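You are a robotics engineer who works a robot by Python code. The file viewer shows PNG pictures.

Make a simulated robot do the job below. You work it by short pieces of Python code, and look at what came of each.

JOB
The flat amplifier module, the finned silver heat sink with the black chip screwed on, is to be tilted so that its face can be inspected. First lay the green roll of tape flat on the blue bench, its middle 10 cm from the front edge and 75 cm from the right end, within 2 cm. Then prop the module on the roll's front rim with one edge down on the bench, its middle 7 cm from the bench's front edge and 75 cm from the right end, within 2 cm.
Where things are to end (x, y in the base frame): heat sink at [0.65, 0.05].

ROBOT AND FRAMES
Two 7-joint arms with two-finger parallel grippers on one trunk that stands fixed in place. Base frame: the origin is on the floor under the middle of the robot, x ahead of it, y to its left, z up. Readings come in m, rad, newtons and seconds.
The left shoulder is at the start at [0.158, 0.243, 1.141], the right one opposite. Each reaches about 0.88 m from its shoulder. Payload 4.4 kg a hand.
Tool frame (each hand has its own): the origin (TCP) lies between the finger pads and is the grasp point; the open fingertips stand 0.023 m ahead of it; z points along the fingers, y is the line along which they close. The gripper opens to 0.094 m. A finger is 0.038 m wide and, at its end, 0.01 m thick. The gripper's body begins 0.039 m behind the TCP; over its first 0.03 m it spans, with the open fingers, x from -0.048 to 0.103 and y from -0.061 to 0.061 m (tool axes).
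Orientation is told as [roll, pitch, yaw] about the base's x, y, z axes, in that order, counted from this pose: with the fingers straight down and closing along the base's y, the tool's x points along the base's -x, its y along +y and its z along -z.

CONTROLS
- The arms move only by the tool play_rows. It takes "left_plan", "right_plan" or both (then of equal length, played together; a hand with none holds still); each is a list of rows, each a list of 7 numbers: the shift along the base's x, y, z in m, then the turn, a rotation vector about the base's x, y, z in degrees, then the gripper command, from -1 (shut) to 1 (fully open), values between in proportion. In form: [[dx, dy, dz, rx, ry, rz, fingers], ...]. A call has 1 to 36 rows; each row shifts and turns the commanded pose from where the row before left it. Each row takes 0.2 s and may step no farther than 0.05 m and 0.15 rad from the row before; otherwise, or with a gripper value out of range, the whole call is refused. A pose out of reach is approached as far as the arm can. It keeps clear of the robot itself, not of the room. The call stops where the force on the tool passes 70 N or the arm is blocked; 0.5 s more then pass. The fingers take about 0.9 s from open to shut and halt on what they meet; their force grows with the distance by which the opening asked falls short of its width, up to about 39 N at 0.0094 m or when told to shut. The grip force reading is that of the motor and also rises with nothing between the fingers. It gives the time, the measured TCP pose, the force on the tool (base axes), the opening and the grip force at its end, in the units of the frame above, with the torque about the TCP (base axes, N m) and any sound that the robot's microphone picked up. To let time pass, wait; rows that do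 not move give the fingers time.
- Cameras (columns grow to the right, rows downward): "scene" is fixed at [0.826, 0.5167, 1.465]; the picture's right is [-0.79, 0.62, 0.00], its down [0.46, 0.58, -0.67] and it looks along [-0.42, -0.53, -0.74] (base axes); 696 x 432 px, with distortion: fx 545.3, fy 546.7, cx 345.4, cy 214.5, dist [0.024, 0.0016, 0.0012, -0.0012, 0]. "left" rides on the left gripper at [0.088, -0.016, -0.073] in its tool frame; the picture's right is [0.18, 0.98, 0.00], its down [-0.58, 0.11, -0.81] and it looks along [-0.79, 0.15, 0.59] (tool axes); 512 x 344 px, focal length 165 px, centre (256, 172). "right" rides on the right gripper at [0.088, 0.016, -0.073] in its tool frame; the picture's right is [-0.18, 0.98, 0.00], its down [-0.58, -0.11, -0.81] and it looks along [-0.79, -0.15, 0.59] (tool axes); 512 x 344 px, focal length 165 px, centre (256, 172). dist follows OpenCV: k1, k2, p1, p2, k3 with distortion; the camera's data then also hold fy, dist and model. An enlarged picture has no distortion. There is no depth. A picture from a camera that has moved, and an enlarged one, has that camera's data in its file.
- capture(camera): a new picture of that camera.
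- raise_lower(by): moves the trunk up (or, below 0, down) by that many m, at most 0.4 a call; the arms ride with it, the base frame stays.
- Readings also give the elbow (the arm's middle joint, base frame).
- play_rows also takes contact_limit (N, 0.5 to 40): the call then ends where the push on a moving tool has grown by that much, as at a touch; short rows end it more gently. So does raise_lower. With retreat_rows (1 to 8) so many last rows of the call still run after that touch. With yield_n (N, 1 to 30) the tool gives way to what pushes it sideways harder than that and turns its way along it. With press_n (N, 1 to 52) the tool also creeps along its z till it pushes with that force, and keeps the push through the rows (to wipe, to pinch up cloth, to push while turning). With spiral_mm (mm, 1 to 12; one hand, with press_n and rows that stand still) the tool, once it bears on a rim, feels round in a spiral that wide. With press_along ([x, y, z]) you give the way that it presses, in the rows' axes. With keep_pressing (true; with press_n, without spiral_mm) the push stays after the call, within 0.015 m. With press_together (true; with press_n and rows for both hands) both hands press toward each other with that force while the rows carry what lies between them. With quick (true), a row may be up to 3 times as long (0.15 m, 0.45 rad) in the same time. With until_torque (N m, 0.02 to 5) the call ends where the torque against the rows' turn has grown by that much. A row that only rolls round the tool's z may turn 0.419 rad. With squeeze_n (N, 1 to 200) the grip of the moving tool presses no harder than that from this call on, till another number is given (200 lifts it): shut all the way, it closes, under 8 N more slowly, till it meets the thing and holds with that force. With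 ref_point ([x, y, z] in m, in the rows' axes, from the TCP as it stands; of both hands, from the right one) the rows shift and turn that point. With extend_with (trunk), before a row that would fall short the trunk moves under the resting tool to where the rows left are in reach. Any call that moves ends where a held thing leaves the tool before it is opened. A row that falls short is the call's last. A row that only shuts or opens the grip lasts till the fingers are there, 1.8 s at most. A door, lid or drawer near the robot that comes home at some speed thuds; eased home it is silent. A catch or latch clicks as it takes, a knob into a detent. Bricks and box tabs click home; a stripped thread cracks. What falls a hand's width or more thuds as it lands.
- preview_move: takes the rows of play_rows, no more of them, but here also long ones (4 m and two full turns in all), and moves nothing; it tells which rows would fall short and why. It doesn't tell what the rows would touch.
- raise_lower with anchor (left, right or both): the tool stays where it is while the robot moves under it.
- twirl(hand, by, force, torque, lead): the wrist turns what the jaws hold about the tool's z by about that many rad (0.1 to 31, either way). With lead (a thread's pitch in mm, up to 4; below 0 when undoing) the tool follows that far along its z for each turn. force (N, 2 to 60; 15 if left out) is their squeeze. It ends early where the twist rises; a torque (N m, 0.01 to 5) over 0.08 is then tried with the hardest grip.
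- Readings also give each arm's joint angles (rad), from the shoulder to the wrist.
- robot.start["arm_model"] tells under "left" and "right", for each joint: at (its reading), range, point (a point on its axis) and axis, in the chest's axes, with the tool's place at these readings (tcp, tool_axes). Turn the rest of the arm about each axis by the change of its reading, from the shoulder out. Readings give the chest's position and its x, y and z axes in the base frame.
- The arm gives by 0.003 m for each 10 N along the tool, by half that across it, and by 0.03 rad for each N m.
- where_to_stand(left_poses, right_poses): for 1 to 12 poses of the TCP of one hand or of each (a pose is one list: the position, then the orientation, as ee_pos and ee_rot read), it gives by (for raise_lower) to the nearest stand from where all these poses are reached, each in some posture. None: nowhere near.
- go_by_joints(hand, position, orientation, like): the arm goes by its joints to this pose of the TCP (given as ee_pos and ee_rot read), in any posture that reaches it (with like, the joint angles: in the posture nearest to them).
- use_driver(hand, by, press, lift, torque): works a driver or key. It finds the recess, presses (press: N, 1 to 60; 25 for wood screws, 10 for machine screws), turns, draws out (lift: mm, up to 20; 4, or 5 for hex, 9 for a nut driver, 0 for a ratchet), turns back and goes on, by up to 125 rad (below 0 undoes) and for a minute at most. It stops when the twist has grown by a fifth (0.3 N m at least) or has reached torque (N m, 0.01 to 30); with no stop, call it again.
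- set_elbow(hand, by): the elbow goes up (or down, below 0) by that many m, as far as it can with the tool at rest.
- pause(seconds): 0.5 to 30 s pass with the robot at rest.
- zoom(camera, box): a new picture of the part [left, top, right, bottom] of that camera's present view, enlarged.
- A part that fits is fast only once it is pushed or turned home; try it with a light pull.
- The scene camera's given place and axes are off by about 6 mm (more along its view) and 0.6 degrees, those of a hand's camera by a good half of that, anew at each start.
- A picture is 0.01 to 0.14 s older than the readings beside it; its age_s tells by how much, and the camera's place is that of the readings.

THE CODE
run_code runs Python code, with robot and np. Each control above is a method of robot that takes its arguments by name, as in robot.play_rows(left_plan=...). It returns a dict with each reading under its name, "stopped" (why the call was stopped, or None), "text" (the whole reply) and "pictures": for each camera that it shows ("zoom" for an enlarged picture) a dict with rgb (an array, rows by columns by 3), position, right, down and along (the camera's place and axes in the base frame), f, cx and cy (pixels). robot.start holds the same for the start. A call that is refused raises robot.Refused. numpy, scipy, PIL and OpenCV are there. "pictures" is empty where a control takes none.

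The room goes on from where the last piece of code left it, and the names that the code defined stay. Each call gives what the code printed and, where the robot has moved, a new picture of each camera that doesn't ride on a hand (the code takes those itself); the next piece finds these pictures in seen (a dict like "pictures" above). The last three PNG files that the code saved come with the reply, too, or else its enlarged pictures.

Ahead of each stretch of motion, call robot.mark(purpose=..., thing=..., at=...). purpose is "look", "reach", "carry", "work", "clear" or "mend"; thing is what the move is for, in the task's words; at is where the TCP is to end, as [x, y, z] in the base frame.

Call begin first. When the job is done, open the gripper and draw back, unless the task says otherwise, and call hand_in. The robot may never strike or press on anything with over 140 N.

Request:
begin()

```text
The code runs in /workdir/runs/start0.
time: 0.0
left_ee_pos: [0.524, 0.3662, 1.0643]
left_ee_rot: [0.0, 0.0, 0.0]
left_contact_force: [-0.4, 0.7, -0.9]
left_ft_torque: [-0.01, 0.02, 0.01]
left_finger_gap: 0.0941
left_grip_force: 0.1
left_joint angles: [0.862, 1.599, -0.234, 2.161, 1.735, -1.744, 0.843]
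left_elbow: [0.2747, 0.599, 1.1618]
right_ee_pos: [0.5536, -0.1437, 1.057]
right_ee_rot: [0.0, 0.0, 0.0]
right_contact_force: [-0.3, -0.3, -0.9]
right_ft_torque: [0.04, -0.01, 0.0]
right_finger_gap: 0.0939
right_grip_force: 0.1
right_joint angles: [1.454, 0.997, -0.712, 2.133, 1.595, -1.934, 1.403]
right_elbow: [0.4682, -0.4582, 1.0953]
trunk travel left (down, up): [-0.154, 0.234]
chest position: [0.1206, 0.0001, 1.1463]
chest axes: [[0.9363, -0.0002, -0.3511], [0.0002, 1.0, 0.0], [0.3511, -0.0001, 0.9363]]
at 0 s; pictures: scene
```

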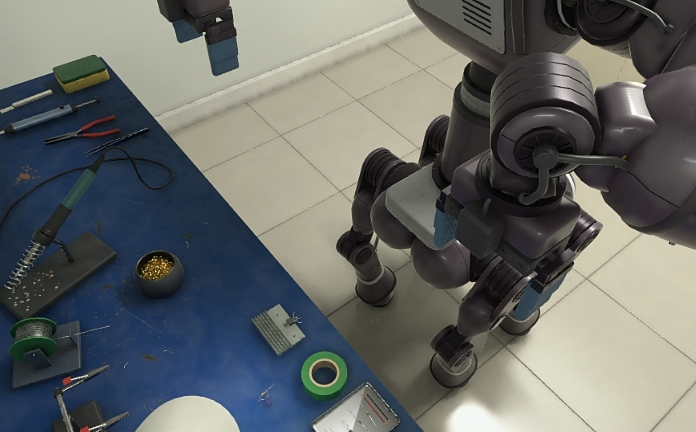

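```python
from PIL import Image
import cv2
print(robot.start.keys())
print(robot.start['text'])
print(robot.start['arm_model'])
def sv(p,name,s=1):
    im=Image.fromarray(np.asarray(p['rgb']).astype(np.uint8))
    if s!=1: im=im.resize((int(im.width*s),int(im.height*s)),Image.LANCZOS)
    im.save(name)
sc=robot.capture(camera='scene')['pictures']['scene']
print({k:v for k,v in sc.items() if k!='rgb'})
L0=robot.capture(camera='left')['pictures']['left']
R0=robot.capture(camera='right')['pictures']['right']
print({k:v for k,v in L0.items() if k!='rgb'})
print({k:v for k,v in R0.items() if k!='rgb'})
sv(sc,'sc.png',2);sv(L0,'L0.png',2);sv(R0,'R0.png',2)
```

```text
dict_keys(['stopped', 'text', 'time', 'left_ee_pos', 'left_ee_rot', 'left_contact_force', 'left_ft_torque', 'left_finger_gap', 'left_grip_force', 'left_joint angles', 'left_elbow', 'right_ee_pos', 'right_ee_rot', 'right_contact_force', 'right_ft_torque', 'right_finger_gap', 'right_grip_force', 'right_joint angles', 'right_elbow', 'trunk travel left (down, up)', 'chest position', 'chest axes', 'pictures', 'arm_model'])
time: 0.0
left_ee_pos: [0.524, 0.3662, 1.0643]
left_ee_rot: [0.0, 0.0, 0.0]
left_contact_force: [-0.4, 0.7, -0.9]
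left_ft_torque: [-0.01, 0.02, 0.01]
left_finger_gap: 0.0941
left_grip_force: 0.1
left_joint angles: [0.862, 1.599, -0.234, 2.161, 1.735, -1.744, 0.843]
left_elbow: [0.2747, 0.599, 1.1618]
right_ee_pos: [0.5536, -0.1437, 1.057]
right_ee_rot: [0.0, 0.0, 0.0]
right_contact_force: [-0.3, -0.3, -0.9]
right_ft_torque: [0.04, -0.01, 0.0]
right_finger_gap: 0.0939
right_grip_force: 0.1
right_joint angles: [1.454, 0.997, -0.712, 2.133, 1.595, -1.934, 1.403]
right_elbow: [0.4682, -0.4582, 1.0953]
trunk travel left (down, up): [-0.154, 0.234]
chest position: [0.1206, 0.0001, 1.1463]
chest axes: [[0.9363, -0.0002, -0.3511], [0.0002, 1.0, 0.0], [0.3511, -0.0001, 0.9363]]
{'left': {'at': [0.86184, 1.59907, -0.23335, 2.16072, 1.73521, -1.74271, 0.84299], 'range': [[-1.15192, 2.96706], [-0.40143, 2.56563], [-2.56563, 2.56563], [0.03491, 2.51327], [-2.86234, 2.86234], [-2.00713, 2.00713], [-3.00197, 3.00197]], 'point': [[0.02, 0.1708, 0.0], [0.0366, 0.2425, 0.0073], [0.0595, 0.3517, 0.0205], [0.1383, 0.599, 0.0687], [0.219, 0.5391, 0.1247], [0.3491, 0.3662, 0.2164], [0.3684, 0.3662, 0.1649]], 'axis': [[0.0, -0.9553, -0.2955], [0.651, -0.2243, 0.7252], [-0.2038, -0.9719, -0.1177], [0.5608, -0.0173, -0.8278], [-0.5534, 0.7357, -0.3904], [-0.6993, -0.6651, -0.2621], [-0.3511, 0.0001, 0.9364]], 'slides': [False, False, False, False, False, False, False], 'tcp': [0.406, 0.3661, 0.0647], 'tool_axes': [[-0.9364, 0.0001, -0.3511], [0.0002, 1.0, 0.0], [0.3511, -0.0001, -0.9364]]}, 'right': {'at': [1.45334, 0.99623, -0.71244, 2.13332, 1.59471, -1.93382, 1.40394], 'range': [[-1.15192, 2.96706], [-0.40143, 2.56563], [-2.56563, 2.56563], [0.03491, 2.51327], [-2.86234, 2.86234], [-2.00713, 2.00713], [-3.00197, 3.00197]], 'point': [[0.02, -0.1708, 0.0], [0.0417, -0.2391, 0.0184], [0.1273, -0.3109, 0.0301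], [0.343, -0.4567, 0.0738], [0.3742, -0.3603, 0.1282], [0.3791, -0.1436, 0.2192], [0.3985, -0.1436, 0.1677]], 'axis': [[0.0, -0.9553, 0.2955], [-0.1171, -0.2935, -0.9488], [0.762, -0.6393, 0.1037], [-0.4055, -0.3461, 0.8461], [0.0208, 0.9218, 0.387], [0.9233, -0.1663, 0.3462], [0.3511, 0.0, -0.9363]], 'slides': [False, False, False, False, False, False, False], 'tcp': [0.436, -0.1436, 0.0675], 'tool_axes': [[-0.9363, 0.0002, -0.3511], [0.0001, 1.0, 0.0001], [0.3511, 0.0, -0.9363]]}}
{'position': array([0.826 , 0.5167, 1.465 ]), 'right': array([-0.7858,  0.6184,  0.    ]), 'down': array([ 0.4584,  0.5825, -0.6712]), 'along': array([-0.4151, -0.5274, -0.7413]), 'f': 545.3, 'cx': 345.4, 'cy': 214.5, 'fy': 546.7, 'dist': array([ 0.024 ,  0.0016,  0.0012, -0.0012,  0.    ]), 'model': 'radial', 'age_s': 0.023}
{'position': array([0.4365, 0.35  , 1.1366]), 'right': array([-1.847e-01,  9.828e-01, -4.000e-04]), 'down': array([0.5808, 0.1094, 0.8067]), 'along': array([ 0.7928,  0.1487, -0.5911]), 'f': 165.4, 'cx': 256.0, 'cy': 172.0, 'age_s': 0.027}
{'position': array([ 0.4662, -0.1274,  1.1299]), 'right': array([ 1.831e-01,  9.831e-01, -7.000e-04]), 'down': array([ 0.5811, -0.1076,  0.8067]), 'along': array([ 0.793 , -0.1481, -0.591 ]), 'f': 165.4, 'cx': 256.0, 'cy': 172.0, 'age_s': 0.037}
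at 0 s; pictures: sc.png, L0.png, R0.png
```

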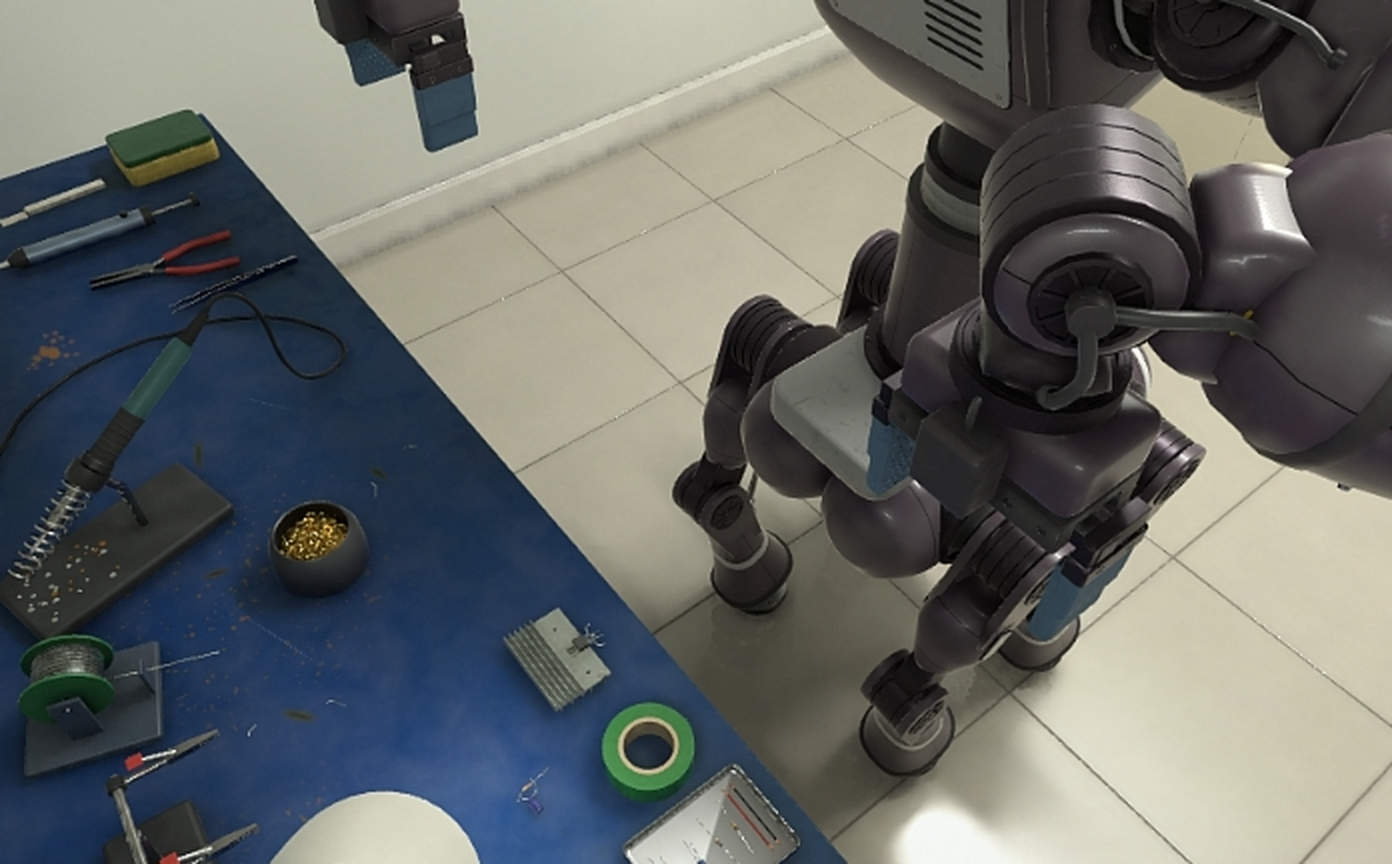

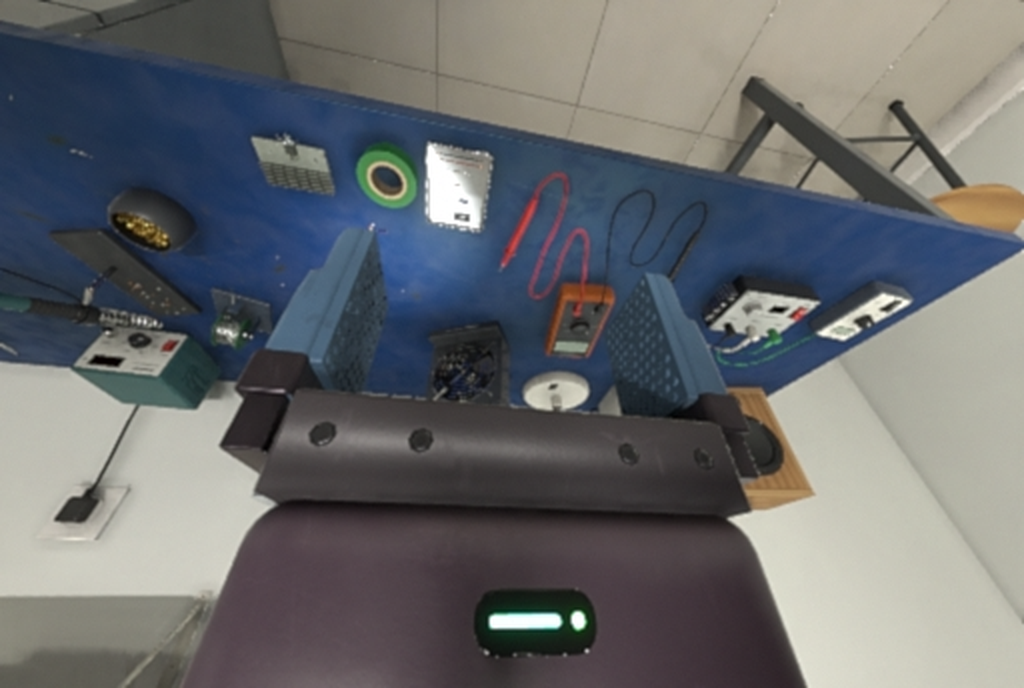

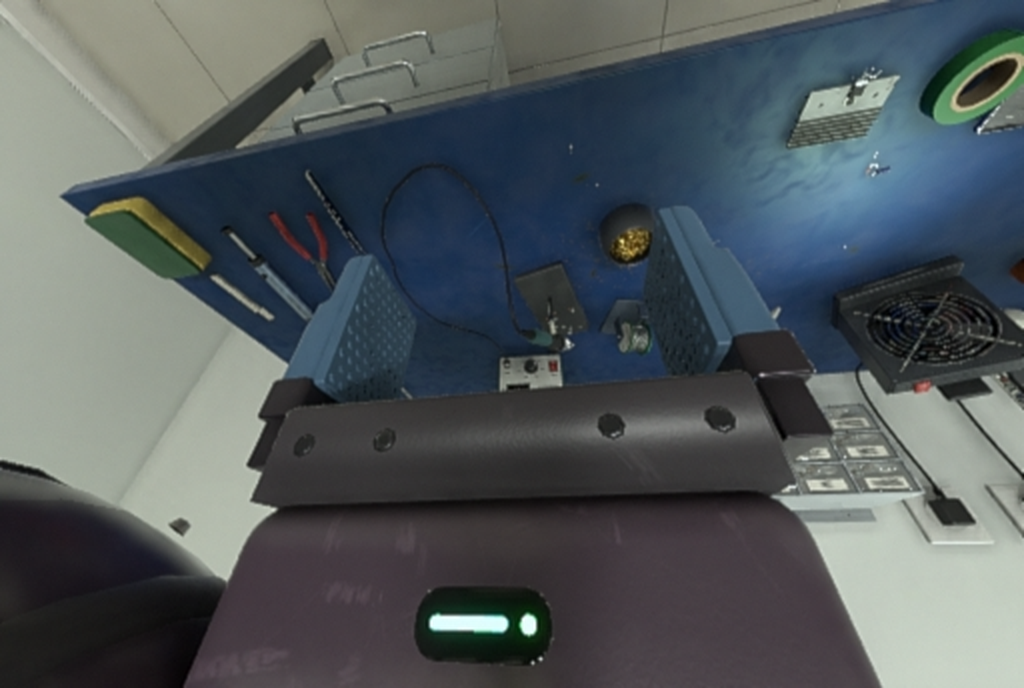

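```python
def Z(cam,box,name,s=1):
    p=robot.zoom(camera=cam,box=box)['pictures']['zoom']
    sv(p,name,s); print(name,p['rgb'].shape,{k:v for k,v in p.items() if k!='rgb'})
    return p
zs=Z('scene',[240,290,356,406],'zs.png',2)
zl=Z('left',[115,50,215,115],'zl.png',2)
zr=Z('right',[385,5,512,90],'zr.png',2)
```

```text
zs.png (434, 696, 3) {'position': array([0.826 , 0.5167, 1.465 ]), 'right': array([-0.7858,  0.6184,  0.    ]), 'down': array([ 0.4584,  0.5825, -0.6712]), 'along': array([-0.4151, -0.5274, -0.7413]), 'f': 2057.0, 'cx': 526.1, 'cy': -283.5, 'age_s': 0.023}
zl.png (344, 512, 3) {'position': array([0.4365, 0.35  , 1.1366]), 'right': array([-1.847e-01,  9.828e-01, -4.000e-04]), 'down': array([0.5808, 0.1094, 0.8067]), 'along': array([ 0.7928,  0.1487, -0.5911]), 'f': 846.7, 'cx': 721.9, 'cy': 630.2, 'age_s': 0.027}
zr.png (344, 512, 3) {'position': array([ 0.4662, -0.1274,  1.1299]), 'right': array([ 1.831e-01,  9.831e-01, -7.000e-04]), 'down': array([ 0.5811, -0.1076,  0.8067]), 'along': array([ 0.793 , -0.1481, -0.591 ]), 'f': 666.7, 'cx': -520.1, 'cy': 673.9, 'age_s': 0.037}
at 0 s; pictures: zs.png, zl.png, zr.png
```

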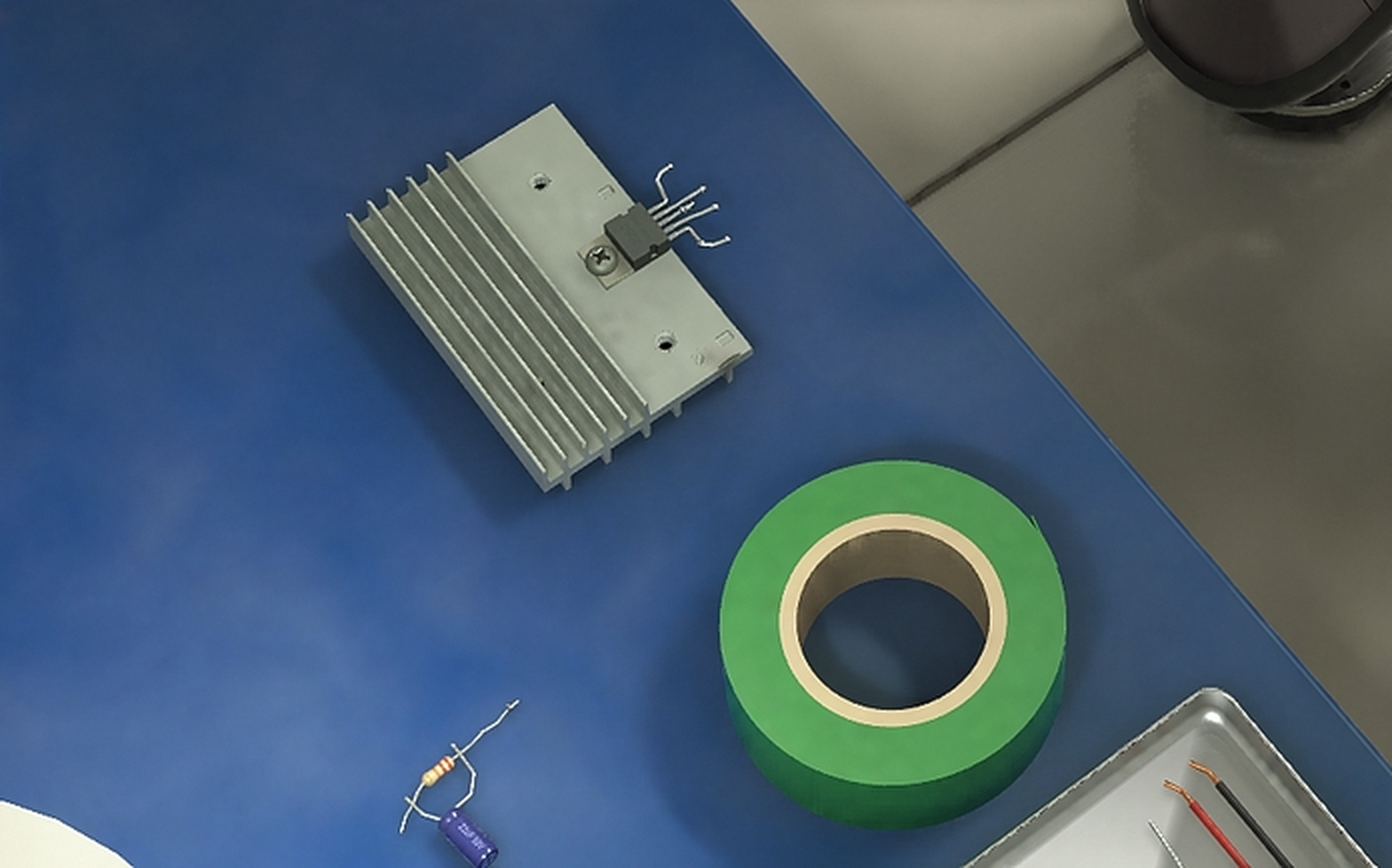

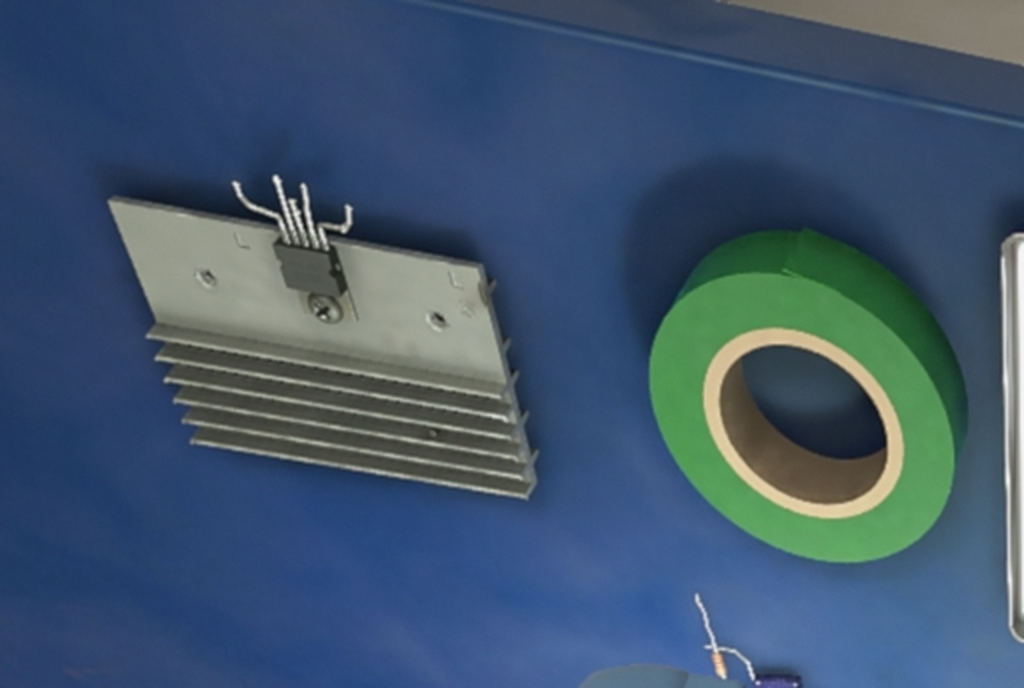

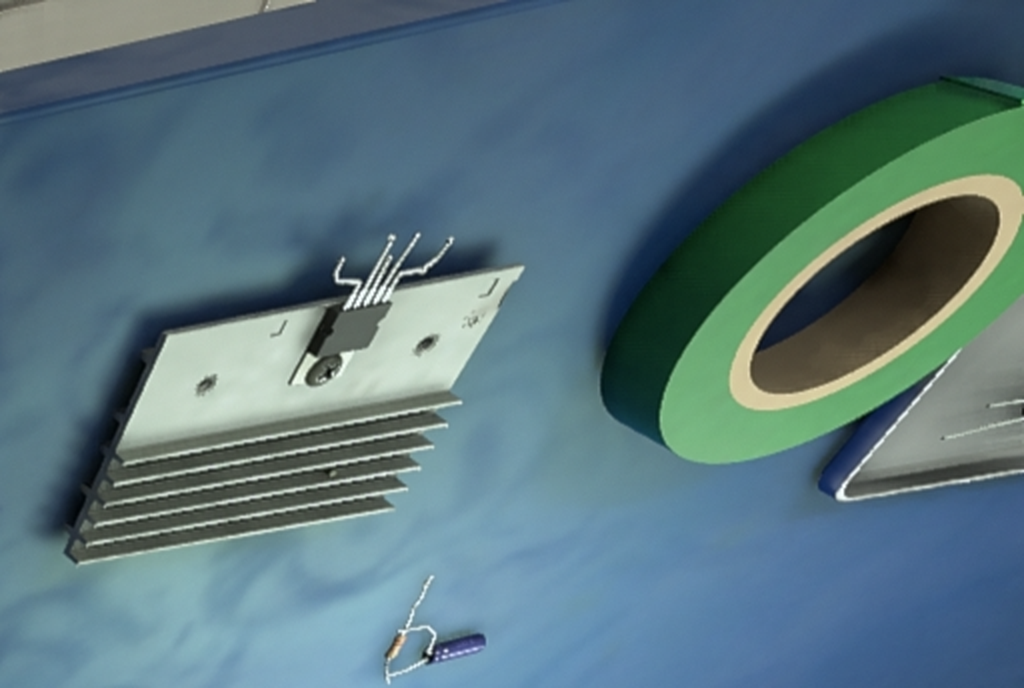

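```python
np.set_printoptions(precision=4,suppress=True)
def ray(p,u,v,s=1):
    u=(u+0.5)/s-0.5; v=(v+0.5)/s-0.5
    fx=p['f']; fy=p.get('fy',fx)
    if 'dist' in p and p['dist'] is not None:
        K=np.array([[fx,0,p['cx']],[0,fy,p['cy']],[0,0,1.]])
        x,y=cv2.undistortPoints(np.array([[[u,v]]],float),K,np.array(p['dist']))[0,0]
    else: x=(u-p['cx'])/fx; y=(v-p['cy'])/fy
    d=np.array(p['along'])+x*np.array(p['right'])+y*np.array(p['down'])
    return np.array(p['position']),d/np.linalg.norm(d)
def tri(rs):
    A=np.zeros((3,3));b=np.zeros(3)
    for o,d in rs:
        M=np.eye(3)-np.outer(d,d);A+=M;b+=M@o
    X=np.linalg.solve(A,b)
    return X,np.array([np.linalg.norm(np.cross(X-o,d)) for o,d in rs])
def onz(p,u,v,z,s=1):
    o,d=ray(p,u,v,s); return o+d*(z-o[2])/d[2]
def proj(p,X,s=1):
    X=np.atleast_2d(X)-np.array(p['position'])
    z=X@np.array(p['along']);x=X@np.array(p['right'])/z;y=X@np.array(p['down'])/z
    if 'dist' in p and p['dist'] is not None:
        k1,k2,p1,p2,k3=p['dist'];r2=x*x+y*y;c=1+k1*r2+k2*r2*r2
        x,y=x*c+2*p1*x*y+p2*(r2+2*x*x),y*c+p1*(r2+2*y*y)+2*p2*x*y
    return (np.c_[x*p['f']+p['cx'],y*p.get('fy',p['f'])+p['cy']]+0.5)*s-0.5
pts={'A':[(554,103),(109,201),(163,334)],'B':[(753,349),(481,266),(524,267)],'h1':[(540,181),(206,278),(206,384)],'h2':[(666,341),(437,319),(427,343)],'screw':[(601,258),(323,310),(326,373)],
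'bf-':[(348,214),(191,442),(77,562)],'bf+':[(547,476),(528,497),(394,508)],'ff-':[(448,153),(147,336),(123,463)],'ff+':[(646,405),(505,398),(462,402)],
'wire':[(517,703),(698,596),(431,578)],'leg1':[(671,166),(236,184),(342,260)],'leg5':[(728,239),(349,207),(451,239)]}
for k,v in pts.items():
    rs=[ray(p,*uv,2) for p,uv in zip((zs,zl,zr),v)]
    print(k,*tri(rs),'LR',tri(rs[1:])[0])
zs2=Z('scene',[40,30,156,102],'zs2.png',2)
zr2=Z('right',[15,65,115,130],'zr2.png',2)
zs3=Z('scene',[245,300,310,360],'zs3.png',2)
```

```text
A [0.6248 0.1137 0.7745] [0.0084 0.0064 0.0062] LR [0.6243 0.1187 0.7705]
B [0.6247 0.1825 0.7753] [0.0088 0.0062 0.0058] LR [0.6237 0.1878 0.7718]
h1 [0.6366 0.1275 0.7755] [0.0086 0.0061 0.0062] LR [0.6359 0.1325 0.7718]
h2 [0.6367 0.1712 0.7757] [0.0088 0.0061 0.0062] LR [0.6357 0.1765 0.7723]
screw [0.6375 0.1504 0.7786] [0.0086 0.006  0.006 ] LR [0.6366 0.1555 0.7751]
bf- [0.6709 0.114  0.7801] [0.0088 0.0061 0.0064] LR [0.6705 0.119  0.7762]
bf+ [0.6709 0.1827 0.7802] [0.0085 0.0058 0.006 ] LR [0.6701 0.1877 0.777 ]
ff- [0.6486 0.114  0.7801] [0.0086 0.0061 0.0062] LR [0.648  0.1189 0.7763]
ff+ [0.6486 0.1827 0.7805] [0.009  0.0064 0.0061] LR [0.6478 0.1882 0.7769]
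wire [0.6969 0.2118 0.7701] [0.009  0.0059 0.006 ] LR [0.696  0.2171 0.7668]
leg1 [0.6155 0.1415 0.778 ] [0.0084 0.0061 0.0061] LR [0.6146 0.1465 0.7745]
leg5 [0.6158 0.1616 0.7781] [0.0086 0.0062 0.0063] LR [0.6148 0.1668 0.7747]
zs2.png (434, 696, 3) {'position': array([0.826 , 0.5167, 1.465 ]), 'right': array([-0.7858,  0.6184,  0.    ]), 'down': array([ 0.4584,  0.5825, -0.6712]), 'along': array([-0.4151, -0.5274, -0.7413]), 'f': 3302.2, 'cx': 1833.0, 'cy': 1108.9, 'age_s': 0.023}
zr2.png (344, 512, 3) {'position': array([ 0.4662, -0.1274,  1.1299]), 'right': array([ 0.1831,  0.9831, -0.0007]), 'down': array([ 0.5811, -0.1076,  0.8067]), 'along': array([ 0.793 , -0.1481, -0.591 ]), 'f': 846.7, 'cx': 1233.9, 'cy': 553.4, 'age_s': 0.037}
zs3.png (434, 696, 3) {'position': array([0.826 , 0.5167, 1.465 ]), 'right': array([-0.7858,  0.6184,  0.    ]), 'down': array([ 0.4584,  0.5825, -0.6712]), 'along': array([-0.4151, -0.5274, -0.7413]), 'f': 3970.7, 'cx': 840.9, 'cy': -619.4, 'age_s': 0.023}
at 0 s; pictures: zs2.png, zr2.png, zs3.png
```

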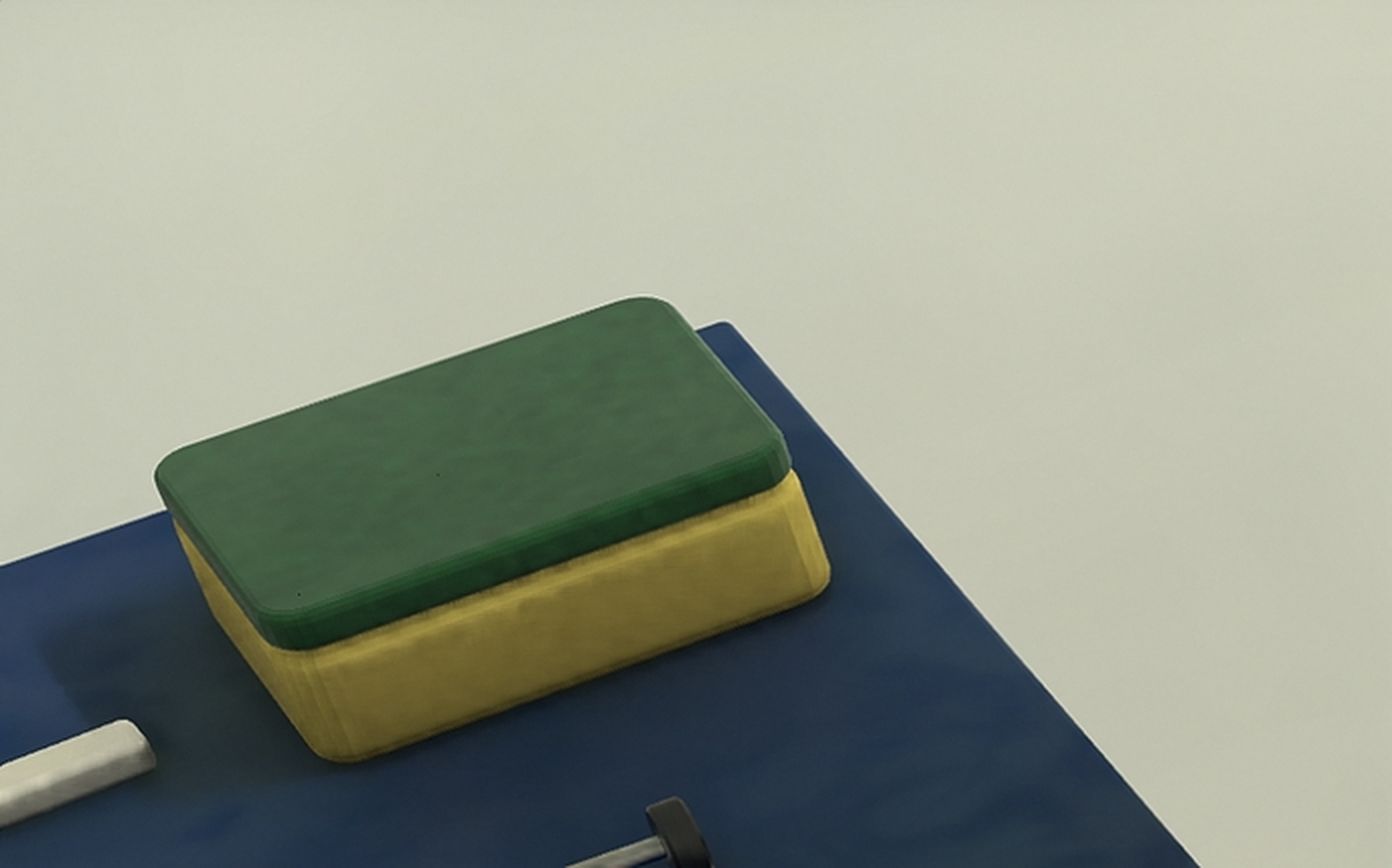

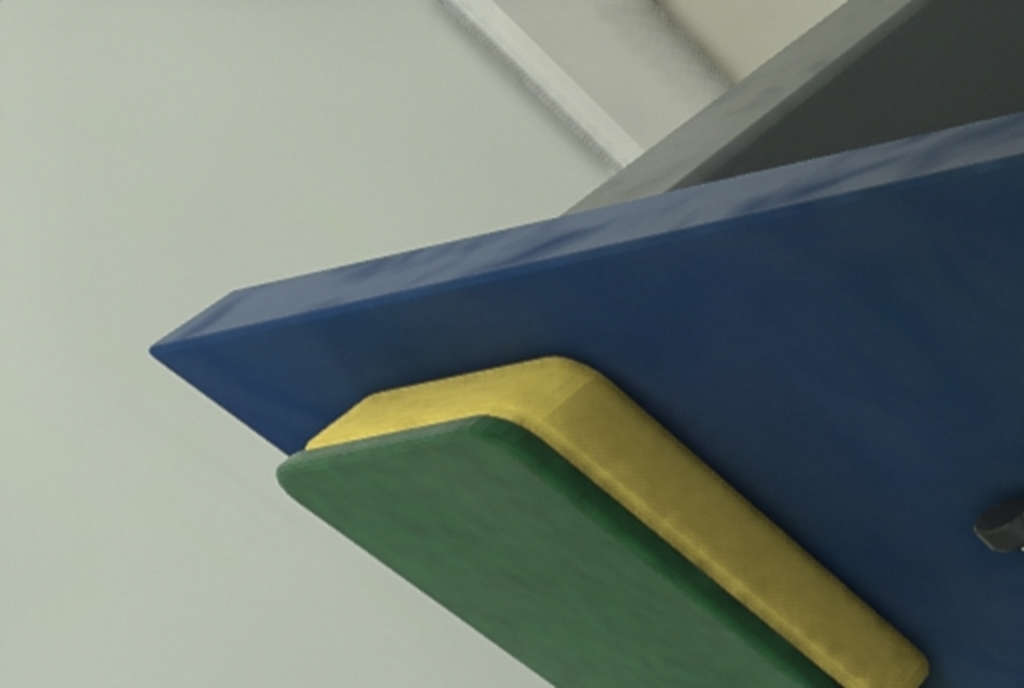

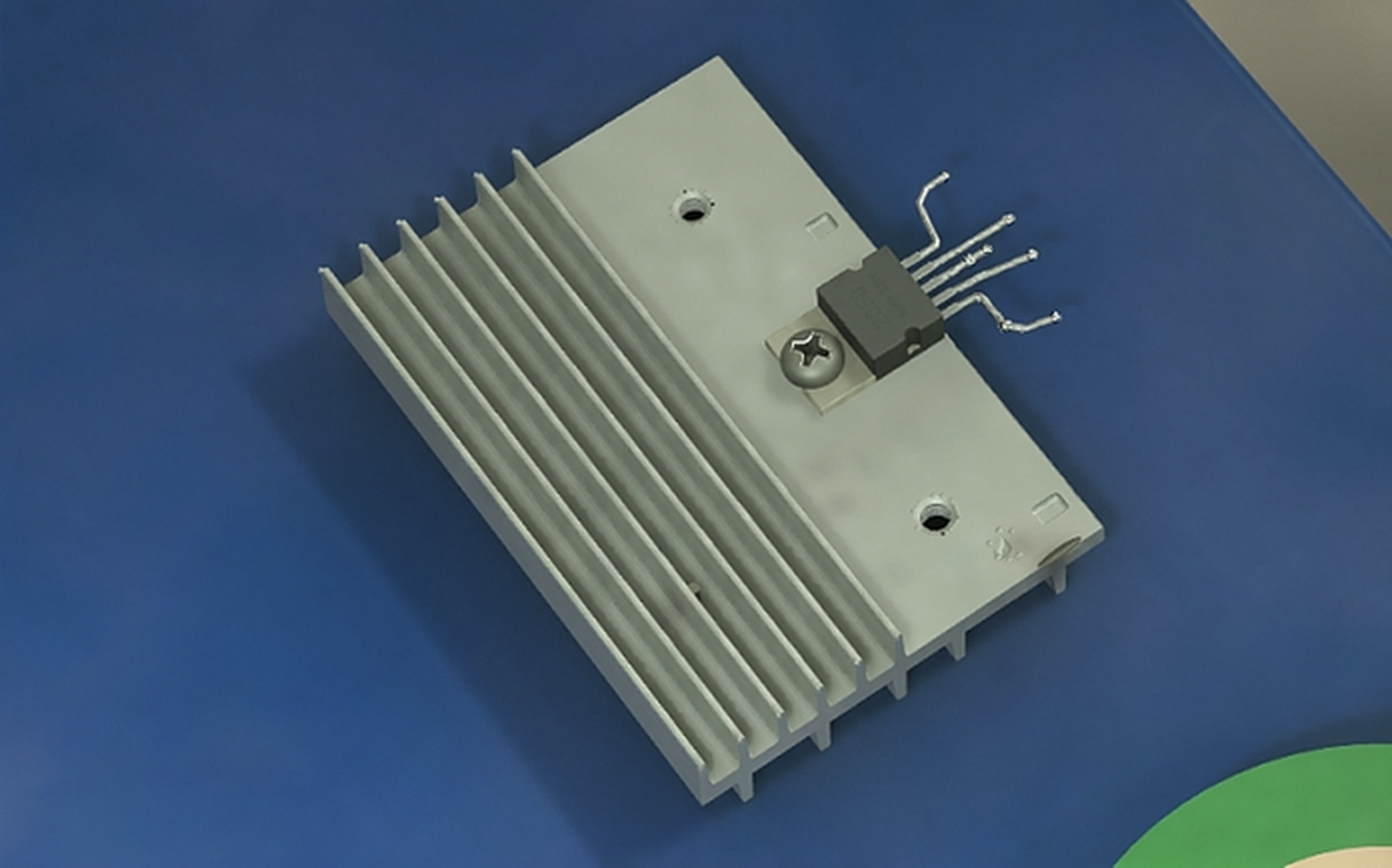

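```python
zs4=Z('scene',[60,190,260,380],'zs4.png',2)
zl4=Z('left',[0,10,160,160],'zl4.png',2)
zr4=Z('right',[240,20,440,170],'zr4.png',2)
```

```text
zs4.png (434, 696, 3) {'position': array([0.826 , 0.5167, 1.465 ]), 'right': array([-0.7858,  0.6184,  0.    ]), 'down': array([ 0.4584,  0.5825, -0.6712]), 'along': array([-0.4151, -0.5274, -0.7413]), 'f': 1254.1, 'cx': 771.1, 'cy': 56.2, 'age_s': 0.023}
zl4.png (344, 512, 3) {'position': array([0.4365, 0.35  , 1.1366]), 'right': array([-0.1847,  0.9828, -0.0004]), 'down': array([0.5808, 0.1094, 0.8067]), 'along': array([ 0.7928,  0.1487, -0.5911]), 'f': 379.2, 'cx': 587.1, 'cy': 371.5, 'age_s': 0.027}
zr4.png (344, 512, 3) {'position': array([ 0.4662, -0.1274,  1.1299]), 'right': array([ 0.1831,  0.9831, -0.0007]), 'down': array([ 0.5811, -0.1076,  0.8067]), 'along': array([ 0.793 , -0.1481, -0.591 ]), 'f': 379.2, 'cx': 63.4, 'cy': 348.6, 'age_s': 0.037}
at 0 s; pictures: zs4.png, zl4.png, zr4.png
```

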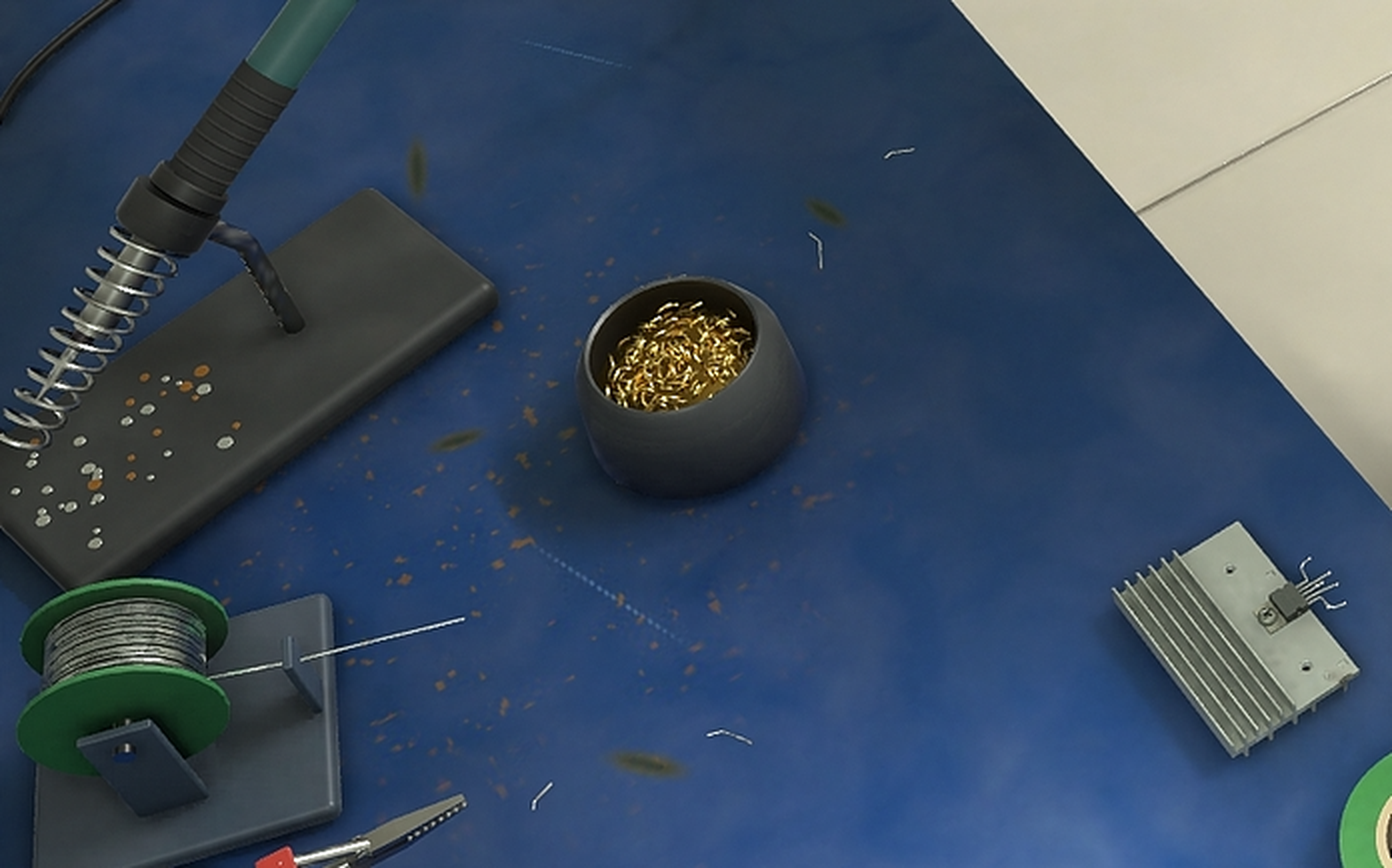

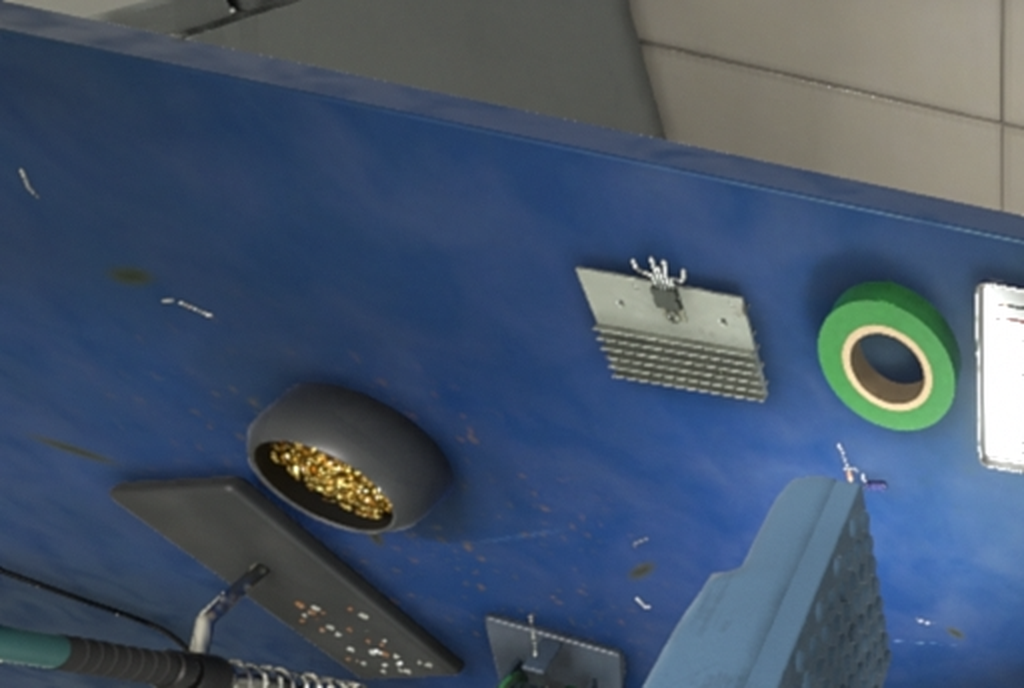

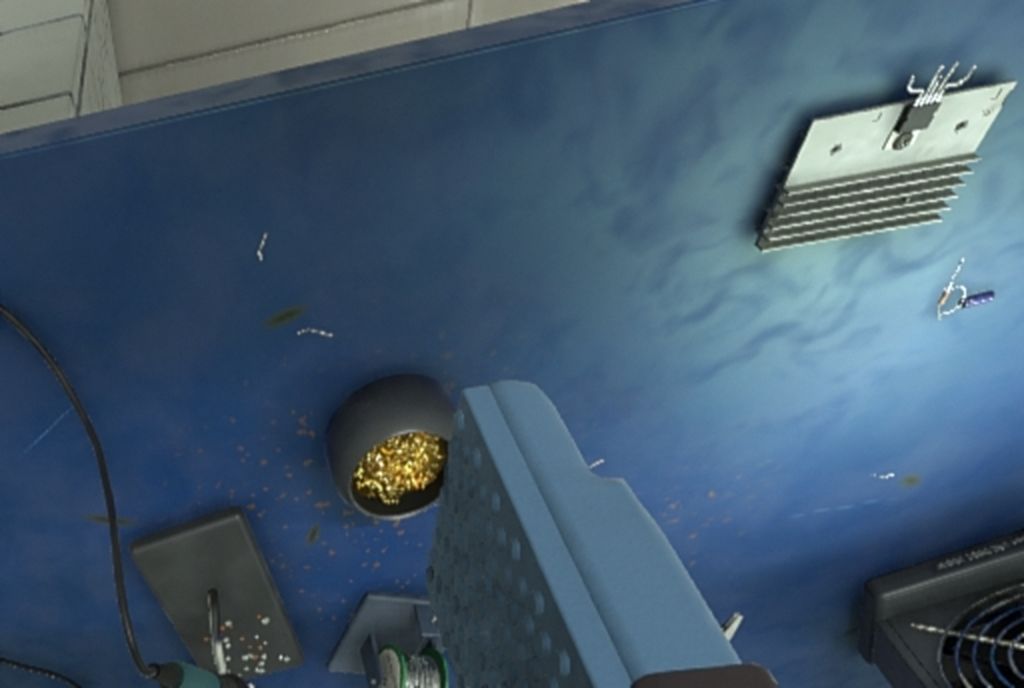

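```python
from scipy.optimize import least_squares
from scipy.spatial.transform import Rotation as Rot
def corr(p,e):
    # e: rotvec (cam frame, rad) , shift (cam frame)
    C=np.c_[p['right'],p['down'],p['along']]
    U,_,Vt=np.linalg.svd(C);C=U@Vt
    C2=C@Rot.from_rotvec(e[:3]).as_matrix()
    q=dict(p);q['position']=np.array(p['position'])+C@e[3:6]
    q['right'],q['down'],q['along']=C2.T
    return q
obs=[] # name,cam,pic,uv
for k,v in pts.items():
    for c,p,uv in zip('slr',(zs,zl,zr),v): obs.append((k,c,p,uv))
b4={'b_w1a':[(914,150),(21,170),(266,234)],'b_w1b':[(885,158),(38,198),(261,260)],'b_burn':[(826,212),(131,275),(285,317)],'b_w2a':[(809,233),(163,301),(298,334)],'b_w2b':[(821,268),(212,317),(332,336)],'b_burn2':[(416,168),(70,449),(108,521)],'b_burn3':[(647,764),(642,571),None],'b_w3':[(752,743),(648,539),(604,460)]}
for k,v in b4.items():
    for c,p,uv in zip('slr',(zs4,zl4,zr4),v):
        if uv: obs.append((k,c,p,uv))
obs+= [('b_corner','s',zs2,(727,319)),('b_corner','r',zr2,(148,350))]
edge=[('s',zs2,(1197,866)),('s',zs2,(727,319)),('s',zs4,(952,0)),('s',zs4,(1390,510)),('s',zs,(1390,762)),('l',zl4,(0,28)),('l',zl4,(1023,239)),('r',zr4,(0,154)),('r',zr4,(700,1)),('r',zr2,(1023,153)),('l',L0,(1022,241))]
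names=sorted({o[0] for o in obs})
X0={k:tri([ray(p,*uv,2) for n,c,p,uv in obs if n==k])[0] for k in names}
def unpack(x):
    return {'s':x[0:6],'l':x[6:12],'r':x[12:18]},x[18],x[19],x[20],dict(zip(names,x[21:].reshape(-1,3)))
def res(x):
    E,zb,xe,sl,X=unpack(x);r=[]
    for n,c,p,uv in obs:
        r+=list((proj(corr(p,E[c]),X[n],2)[0]-uv)/(4 if 'burn' in n else 2))
    for n in names:
        if n.startswith('b_'): r.append((X[n][2]-zb)/0.0005)
    for c,p,uv in edge:
        P=onz(corr(p,E[c]),*uv,zb,2); r.append((P[0]-xe-sl*P[1])/0.001)
    r+=list(E['s'][:3]/0.007)+list(E['s'][3:]/[0.004,0.004,0.007])
    for c in 'lr': r+=list(E[c][:3]/0.004)+list(E[c][3:]/[0.0022,0.0022,0.004])
    return np.array(r)
x0=np.r_[np.zeros(18),0.765,0.58,0,np.concatenate([X0[k] for k in names])]
so=least_squares(res,x0,x_scale=0.001)
E,zb,xe,sl,X=unpack(so.x)
print(E,zb,xe,sl,np.sqrt(np.mean(so.fun**2)),np.abs(so.fun).max())
cov=np.linalg.inv(so.jac.T@so.jac);print(np.sqrt(np.diag(cov))[18:24])
for k in names:print(k,X[k])
```

```text
{'s': array([-0.0079,  0.0073, -0.0106,  0.0025,  0.0004, -0.0042]), 'l': array([ 0.0028, -0.002 ,  0.0028, -0.0008, -0.0016, -0.0024]), 'r': array([-0.001 , -0.0033, -0.0019,  0.0006,  0.0015,  0.0031])} 0.7629724582741206 0.5789649527937424 0.0011099611002720266 0.4086044235193401 1.5083882640683868
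[0.0031 0.0025 0.0026 0.0026 0.0017 0.0031]
A [0.6241 0.1158 0.7694]
B [0.6241 0.1847 0.7698]
b_burn [ 0.6678 -0.0883  0.7629]
b_burn2 [ 0.7765 -0.1989  0.7629]
b_burn3 [0.8121 0.0749 0.763 ]
b_corner [ 0.5783 -0.6897  0.763 ]
b_w1a [ 0.6285 -0.0958  0.763 ]
b_w1b [ 0.6389 -0.0987  0.763 ]
b_w2a [ 0.6774 -0.0827  0.7631]
b_w2b [ 0.6814 -0.066   0.7631]
b_w3 [0.7838 0.0882 0.7631]
bf+ [0.6706 0.1849 0.7747]
bf- [0.6705 0.1158 0.7749]
ff+ [0.6482 0.1849 0.7752]
ff- [0.648  0.1158 0.7749]
h1 [0.636  0.1295 0.7703]
h2 [0.6362 0.1735 0.7703]
leg1 [0.6147 0.1436 0.7729]
leg5 [0.6151 0.1639 0.7729]
screw [0.6369 0.1525 0.7733]
wire [0.697  0.2141 0.7643]
at 0 s; pictures: none, as the robot has not moved
```

```python
Zs=corr(zs,E['s']);Zl=corr(zl,E['l']);Zr=corr(zr,E['r']);Zs3=corr(zs3,E['s'])
def circ(P):
    P=np.array(P);A=np.c_[2*P[:,:2],np.ones(len(P))];s=np.linalg.lstsq(A,(P[:,:2]**2).sum(1),rcond=None)[0]
    r=np.sqrt(s[2]+s[0]**2+s[1]**2);return s[:2],r,np.std(np.linalg.norm(P[:,:2]-s[:2],axis=1))
tops={'s':(Zs,[(720,622),(893,460),(1067,620),(893,785),(770,738),(1016,737)]),'l':(Zl,[(650,378),(757,272),(955,462),(856,562),(700,285)]),'r':(Zr,[(660,425),(710,463),(800,243),(900,160),(850,425)])}
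core={'s':(Zs,[(779,620),(893,513),(1007,620),(893,727)]),'l':(Zl,[(703,395),(775,328),(903,450),(832,518)]),'r':(Zr,[(729,385),(765,410),(990,175)])}
for z in (0.778,0.781,0.784):
    for k,(p,u) in tops.items(): print(z,k,circ([onz(p,*a,z,2) for a in u]),circ([onz(core[k][0],*a,z,2) for a in core[k][1]]))
print('bottom',circ([onz(Zs,*a,zb,2) for a in [(893,829),(730,715),(1050,715),(800,801),(980,801)]]))
def ony(p,u,v,y,s=2):
    o,d=ray(p,u,v,s); return o+d*(y-o[1])/d[1]
for n,uv in dict(Btop=(1103,528),Bbot=(1102,541),r1=(1060,593),r2=(959,659),r3=(901,698),r4=(825,749),r5=(747,800),backbot=(703,805),backtop=(702,766),fftop=(901,636),ffbase=(906,653)).items():
    print(n,(ony(Zs3,*uv,0.1848)-[0.6241,0,zb])*1000)
```

```text
0.778 s (array([0.6376, 0.2478]), np.float64(0.03096171654550693), np.float64(8.547954396381427e-05)) (array([0.6377, 0.2477]), np.float64(0.02036406077386161), np.float64(9.240994669016966e-06))
0.778 l (array([0.6414, 0.2482]), np.float64(0.031218708644627734), np.float64(6.799635547520856e-05)) (array([0.6415, 0.248 ]), np.float64(0.0204786771488866), np.float64(2.761203334777808e-05))
0.778 r (array([0.642 , 0.2559]), np.float64(0.030806493952000986), np.float64(0.0010982007731822692)) (array([0.6409, 0.2544]), np.float64(0.020454438868073046), np.float64(2.3392976018150376e-15))
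0.781 s (array([0.6384, 0.249 ]), np.float64(0.03082706778485234), np.float64(8.510780376524383e-05)) (array([0.6386, 0.2489]), np.float64(0.020275499936458063), np.float64(9.200806700826609e-06))
0.781 l (array([0.6396, 0.2491]), np.float64(0.03095763594649349), np.float64(6.74277223459776e-05)) (array([0.6397, 0.2488]), np.float64(0.02030742011330403), np.float64(2.7381122193518034e-05))
0.781 r (array([0.6405, 0.2527]), np.float64(0.030543366188327682), np.float64(0.0010888207017607516)) (array([0.6395, 0.2511]), np.float64(0.0202797311987948), np.float64(7.562890366815146e-16))
0.784 s (array([0.6392, 0.2502]), np.float64(0.030692419024204304), np.float64(8.47360635667188e-05)) (array([0.6394, 0.2501]), np.float64(0.02018693909902691), np.float64(9.160618732655045e-06))
0.784 l (array([0.6379, 0.2499]), np.float64(0.030696563248362944), np.float64(6.685908921675554e-05)) (array([0.638 , 0.2497]), np.float64(0.020136163077726307), np.float64(2.715021103930959e-05))
0.784 r (array([0.6391, 0.2494]), np.float64(0.030280238424648824), np.float64(0.001079440630339343)) (array([0.638 , 0.2479]), np.float64(0.02010502352954224), np.float64(1.105189953130519e-15))
bottom (array([0.6393, 0.2489]), np.float64(0.030171290640138477), np.float64(0.0002193854047554112))
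Btop [  0.2402 184.8      7.5205]
Bbot [  0.4783 184.8      5.2218]
r1 [  5.7608 184.8      0.7464]
r2 [ 17.7792 184.8      1.0585]
r3 [ 24.6231 184.8      1.0316]
r4 [ 33.5142 184.8      1.0158]
r5 [ 42.5291 184.8      1.2467]
backbot [ 47.1619 184.8      5.7185]
backtop [ 46.5953 184.8     12.8881]
fftop [ 23.7843 184.8     12.4331]
ffbase [ 23.4738 184.8      8.7199]
at 0 s; pictures: none, as the robot has not moved
```

```python
for z in (0.768,0.772,0.776,0.78):
    print(z,onz(Zs,968,866,z,2),onz(Zs,1198,690,z,2),onz(Zl,1003,250,z,2),onz(Zl,1011,620,z,2),onz(Zr,836,490,z,2))
def Rm(rpy): return Rot.from_euler('xyz',rpy)
st=robot.start
def path(p0,r0,way,g0,vmax=0.035,wmax=7.5):
    pass
def smooth_rows(P,R0,R1,g0,g1,n,rspan=(0,1),gspan=(0,1)):
    # Bezier through control points P, eased by arc length; slerp of the turn within rspan
    from math import comb
    P=np.array(P,float);m=len(P)-1;t=np.linspace(0,1,400)
    B=sum(comb(m,i)*((1-t)**(m-i)*t**i)[:,None]*P[i] for i in range(m+1))
    s=np.r_[0,np.cumsum(np.linalg.norm(np.diff(B,axis=0),axis=1))];s/=max(s[-1],1e-9)
    u=np.linspace(0,1,n+1)
    def ease(u,a=0.25):
        u=np.clip(u,0,1);v=1/(1-a)
        return np.where(u<a,v*u*u/(2*a),np.where(u>1-a,1-v*(1-u)**2/(2*a),v*(u-a/2)))
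    Q=np.c_[[np.interp(ease(u),s,B[:,i]) for i in range(3)]].T
    rv=(R1*R0.inv()).as_rotvec(degrees=True);f=ease((u-rspan[0])/(rspan[1]-rspan[0]))
    g=g0+(g1-g0)*np.clip((u-gspan[0])/(gspan[1]-gspan[0]),0,1)
    return [list(map(float,np.r_[Q[i+1]-Q[i],rv*(f[i+1]-f[i]),g[i+1]])) for i in range(n)]
p0=np.array(st['left_ee_pos'])
for yaw in (-90,-75,75):
    pre=np.array([0.639,0.2497,0.85])
    rows=smooth_rows([p0,pre+[0,0,0.12],pre],Rm(st['left_ee_rot']),Rm([0,0,np.radians(yaw)]),1,1,16)
    print(yaw,np.abs(np.array(rows)).max(0))
    print(robot.preview_move(left_plan=rows+[[0,0,-0.06,0,0,0,1],[0,0,0.05,0,0,0,1],[0.049,-0.197,0,0,0,0,1],[0,0,-0.05,0,0,0,1],[0,0,0.06,0,0,0,1],[-0.04,0.097,0,0,0,-yaw,1],[0,0,-0.063,0,0,0,1],[0,0,0.05,0,0,0,1],[-0.01,-0.097,0,0,-31,0,1],[0,0,-0.043,0,0,0,1]])['text'])
```

```text
0.768 [0.6521 0.2886 0.768 ] [0.6    0.2882 0.768 ] [0.6022 0.289  0.768 ] [0.6872 0.2889 0.768 ] [0.6895 0.2931 0.768 ]
0.772 [0.6531 0.29   0.772 ] [0.6013 0.2895 0.772 ] [0.6004 0.2897 0.772 ] [0.6845 0.2895 0.772 ] [0.687  0.2885 0.772 ]
0.776 [0.6541 0.2913 0.776 ] [0.6026 0.2909 0.776 ] [0.5986 0.2903 0.776 ] [0.6817 0.2902 0.776 ] [0.6846 0.2838 0.776 ]
0.78 [0.6551 0.2926 0.78  ] [0.6039 0.2922 0.78  ] [0.5968 0.291  0.78  ] [0.679  0.2908 0.78  ] [0.6821 0.2792 0.78  ]
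-90 [0.0134 0.0136 0.0222 0.     0.     7.5    1.    ]
every row is in reach
-75 [0.0134 0.0136 0.0222 0.     0.     6.25   1.    ]
every row is in reach
75 [0.0134 0.0136 0.0222 0.     0.     6.25   1.    ]
every row is in reach
at 0 s; pictures: scene
```

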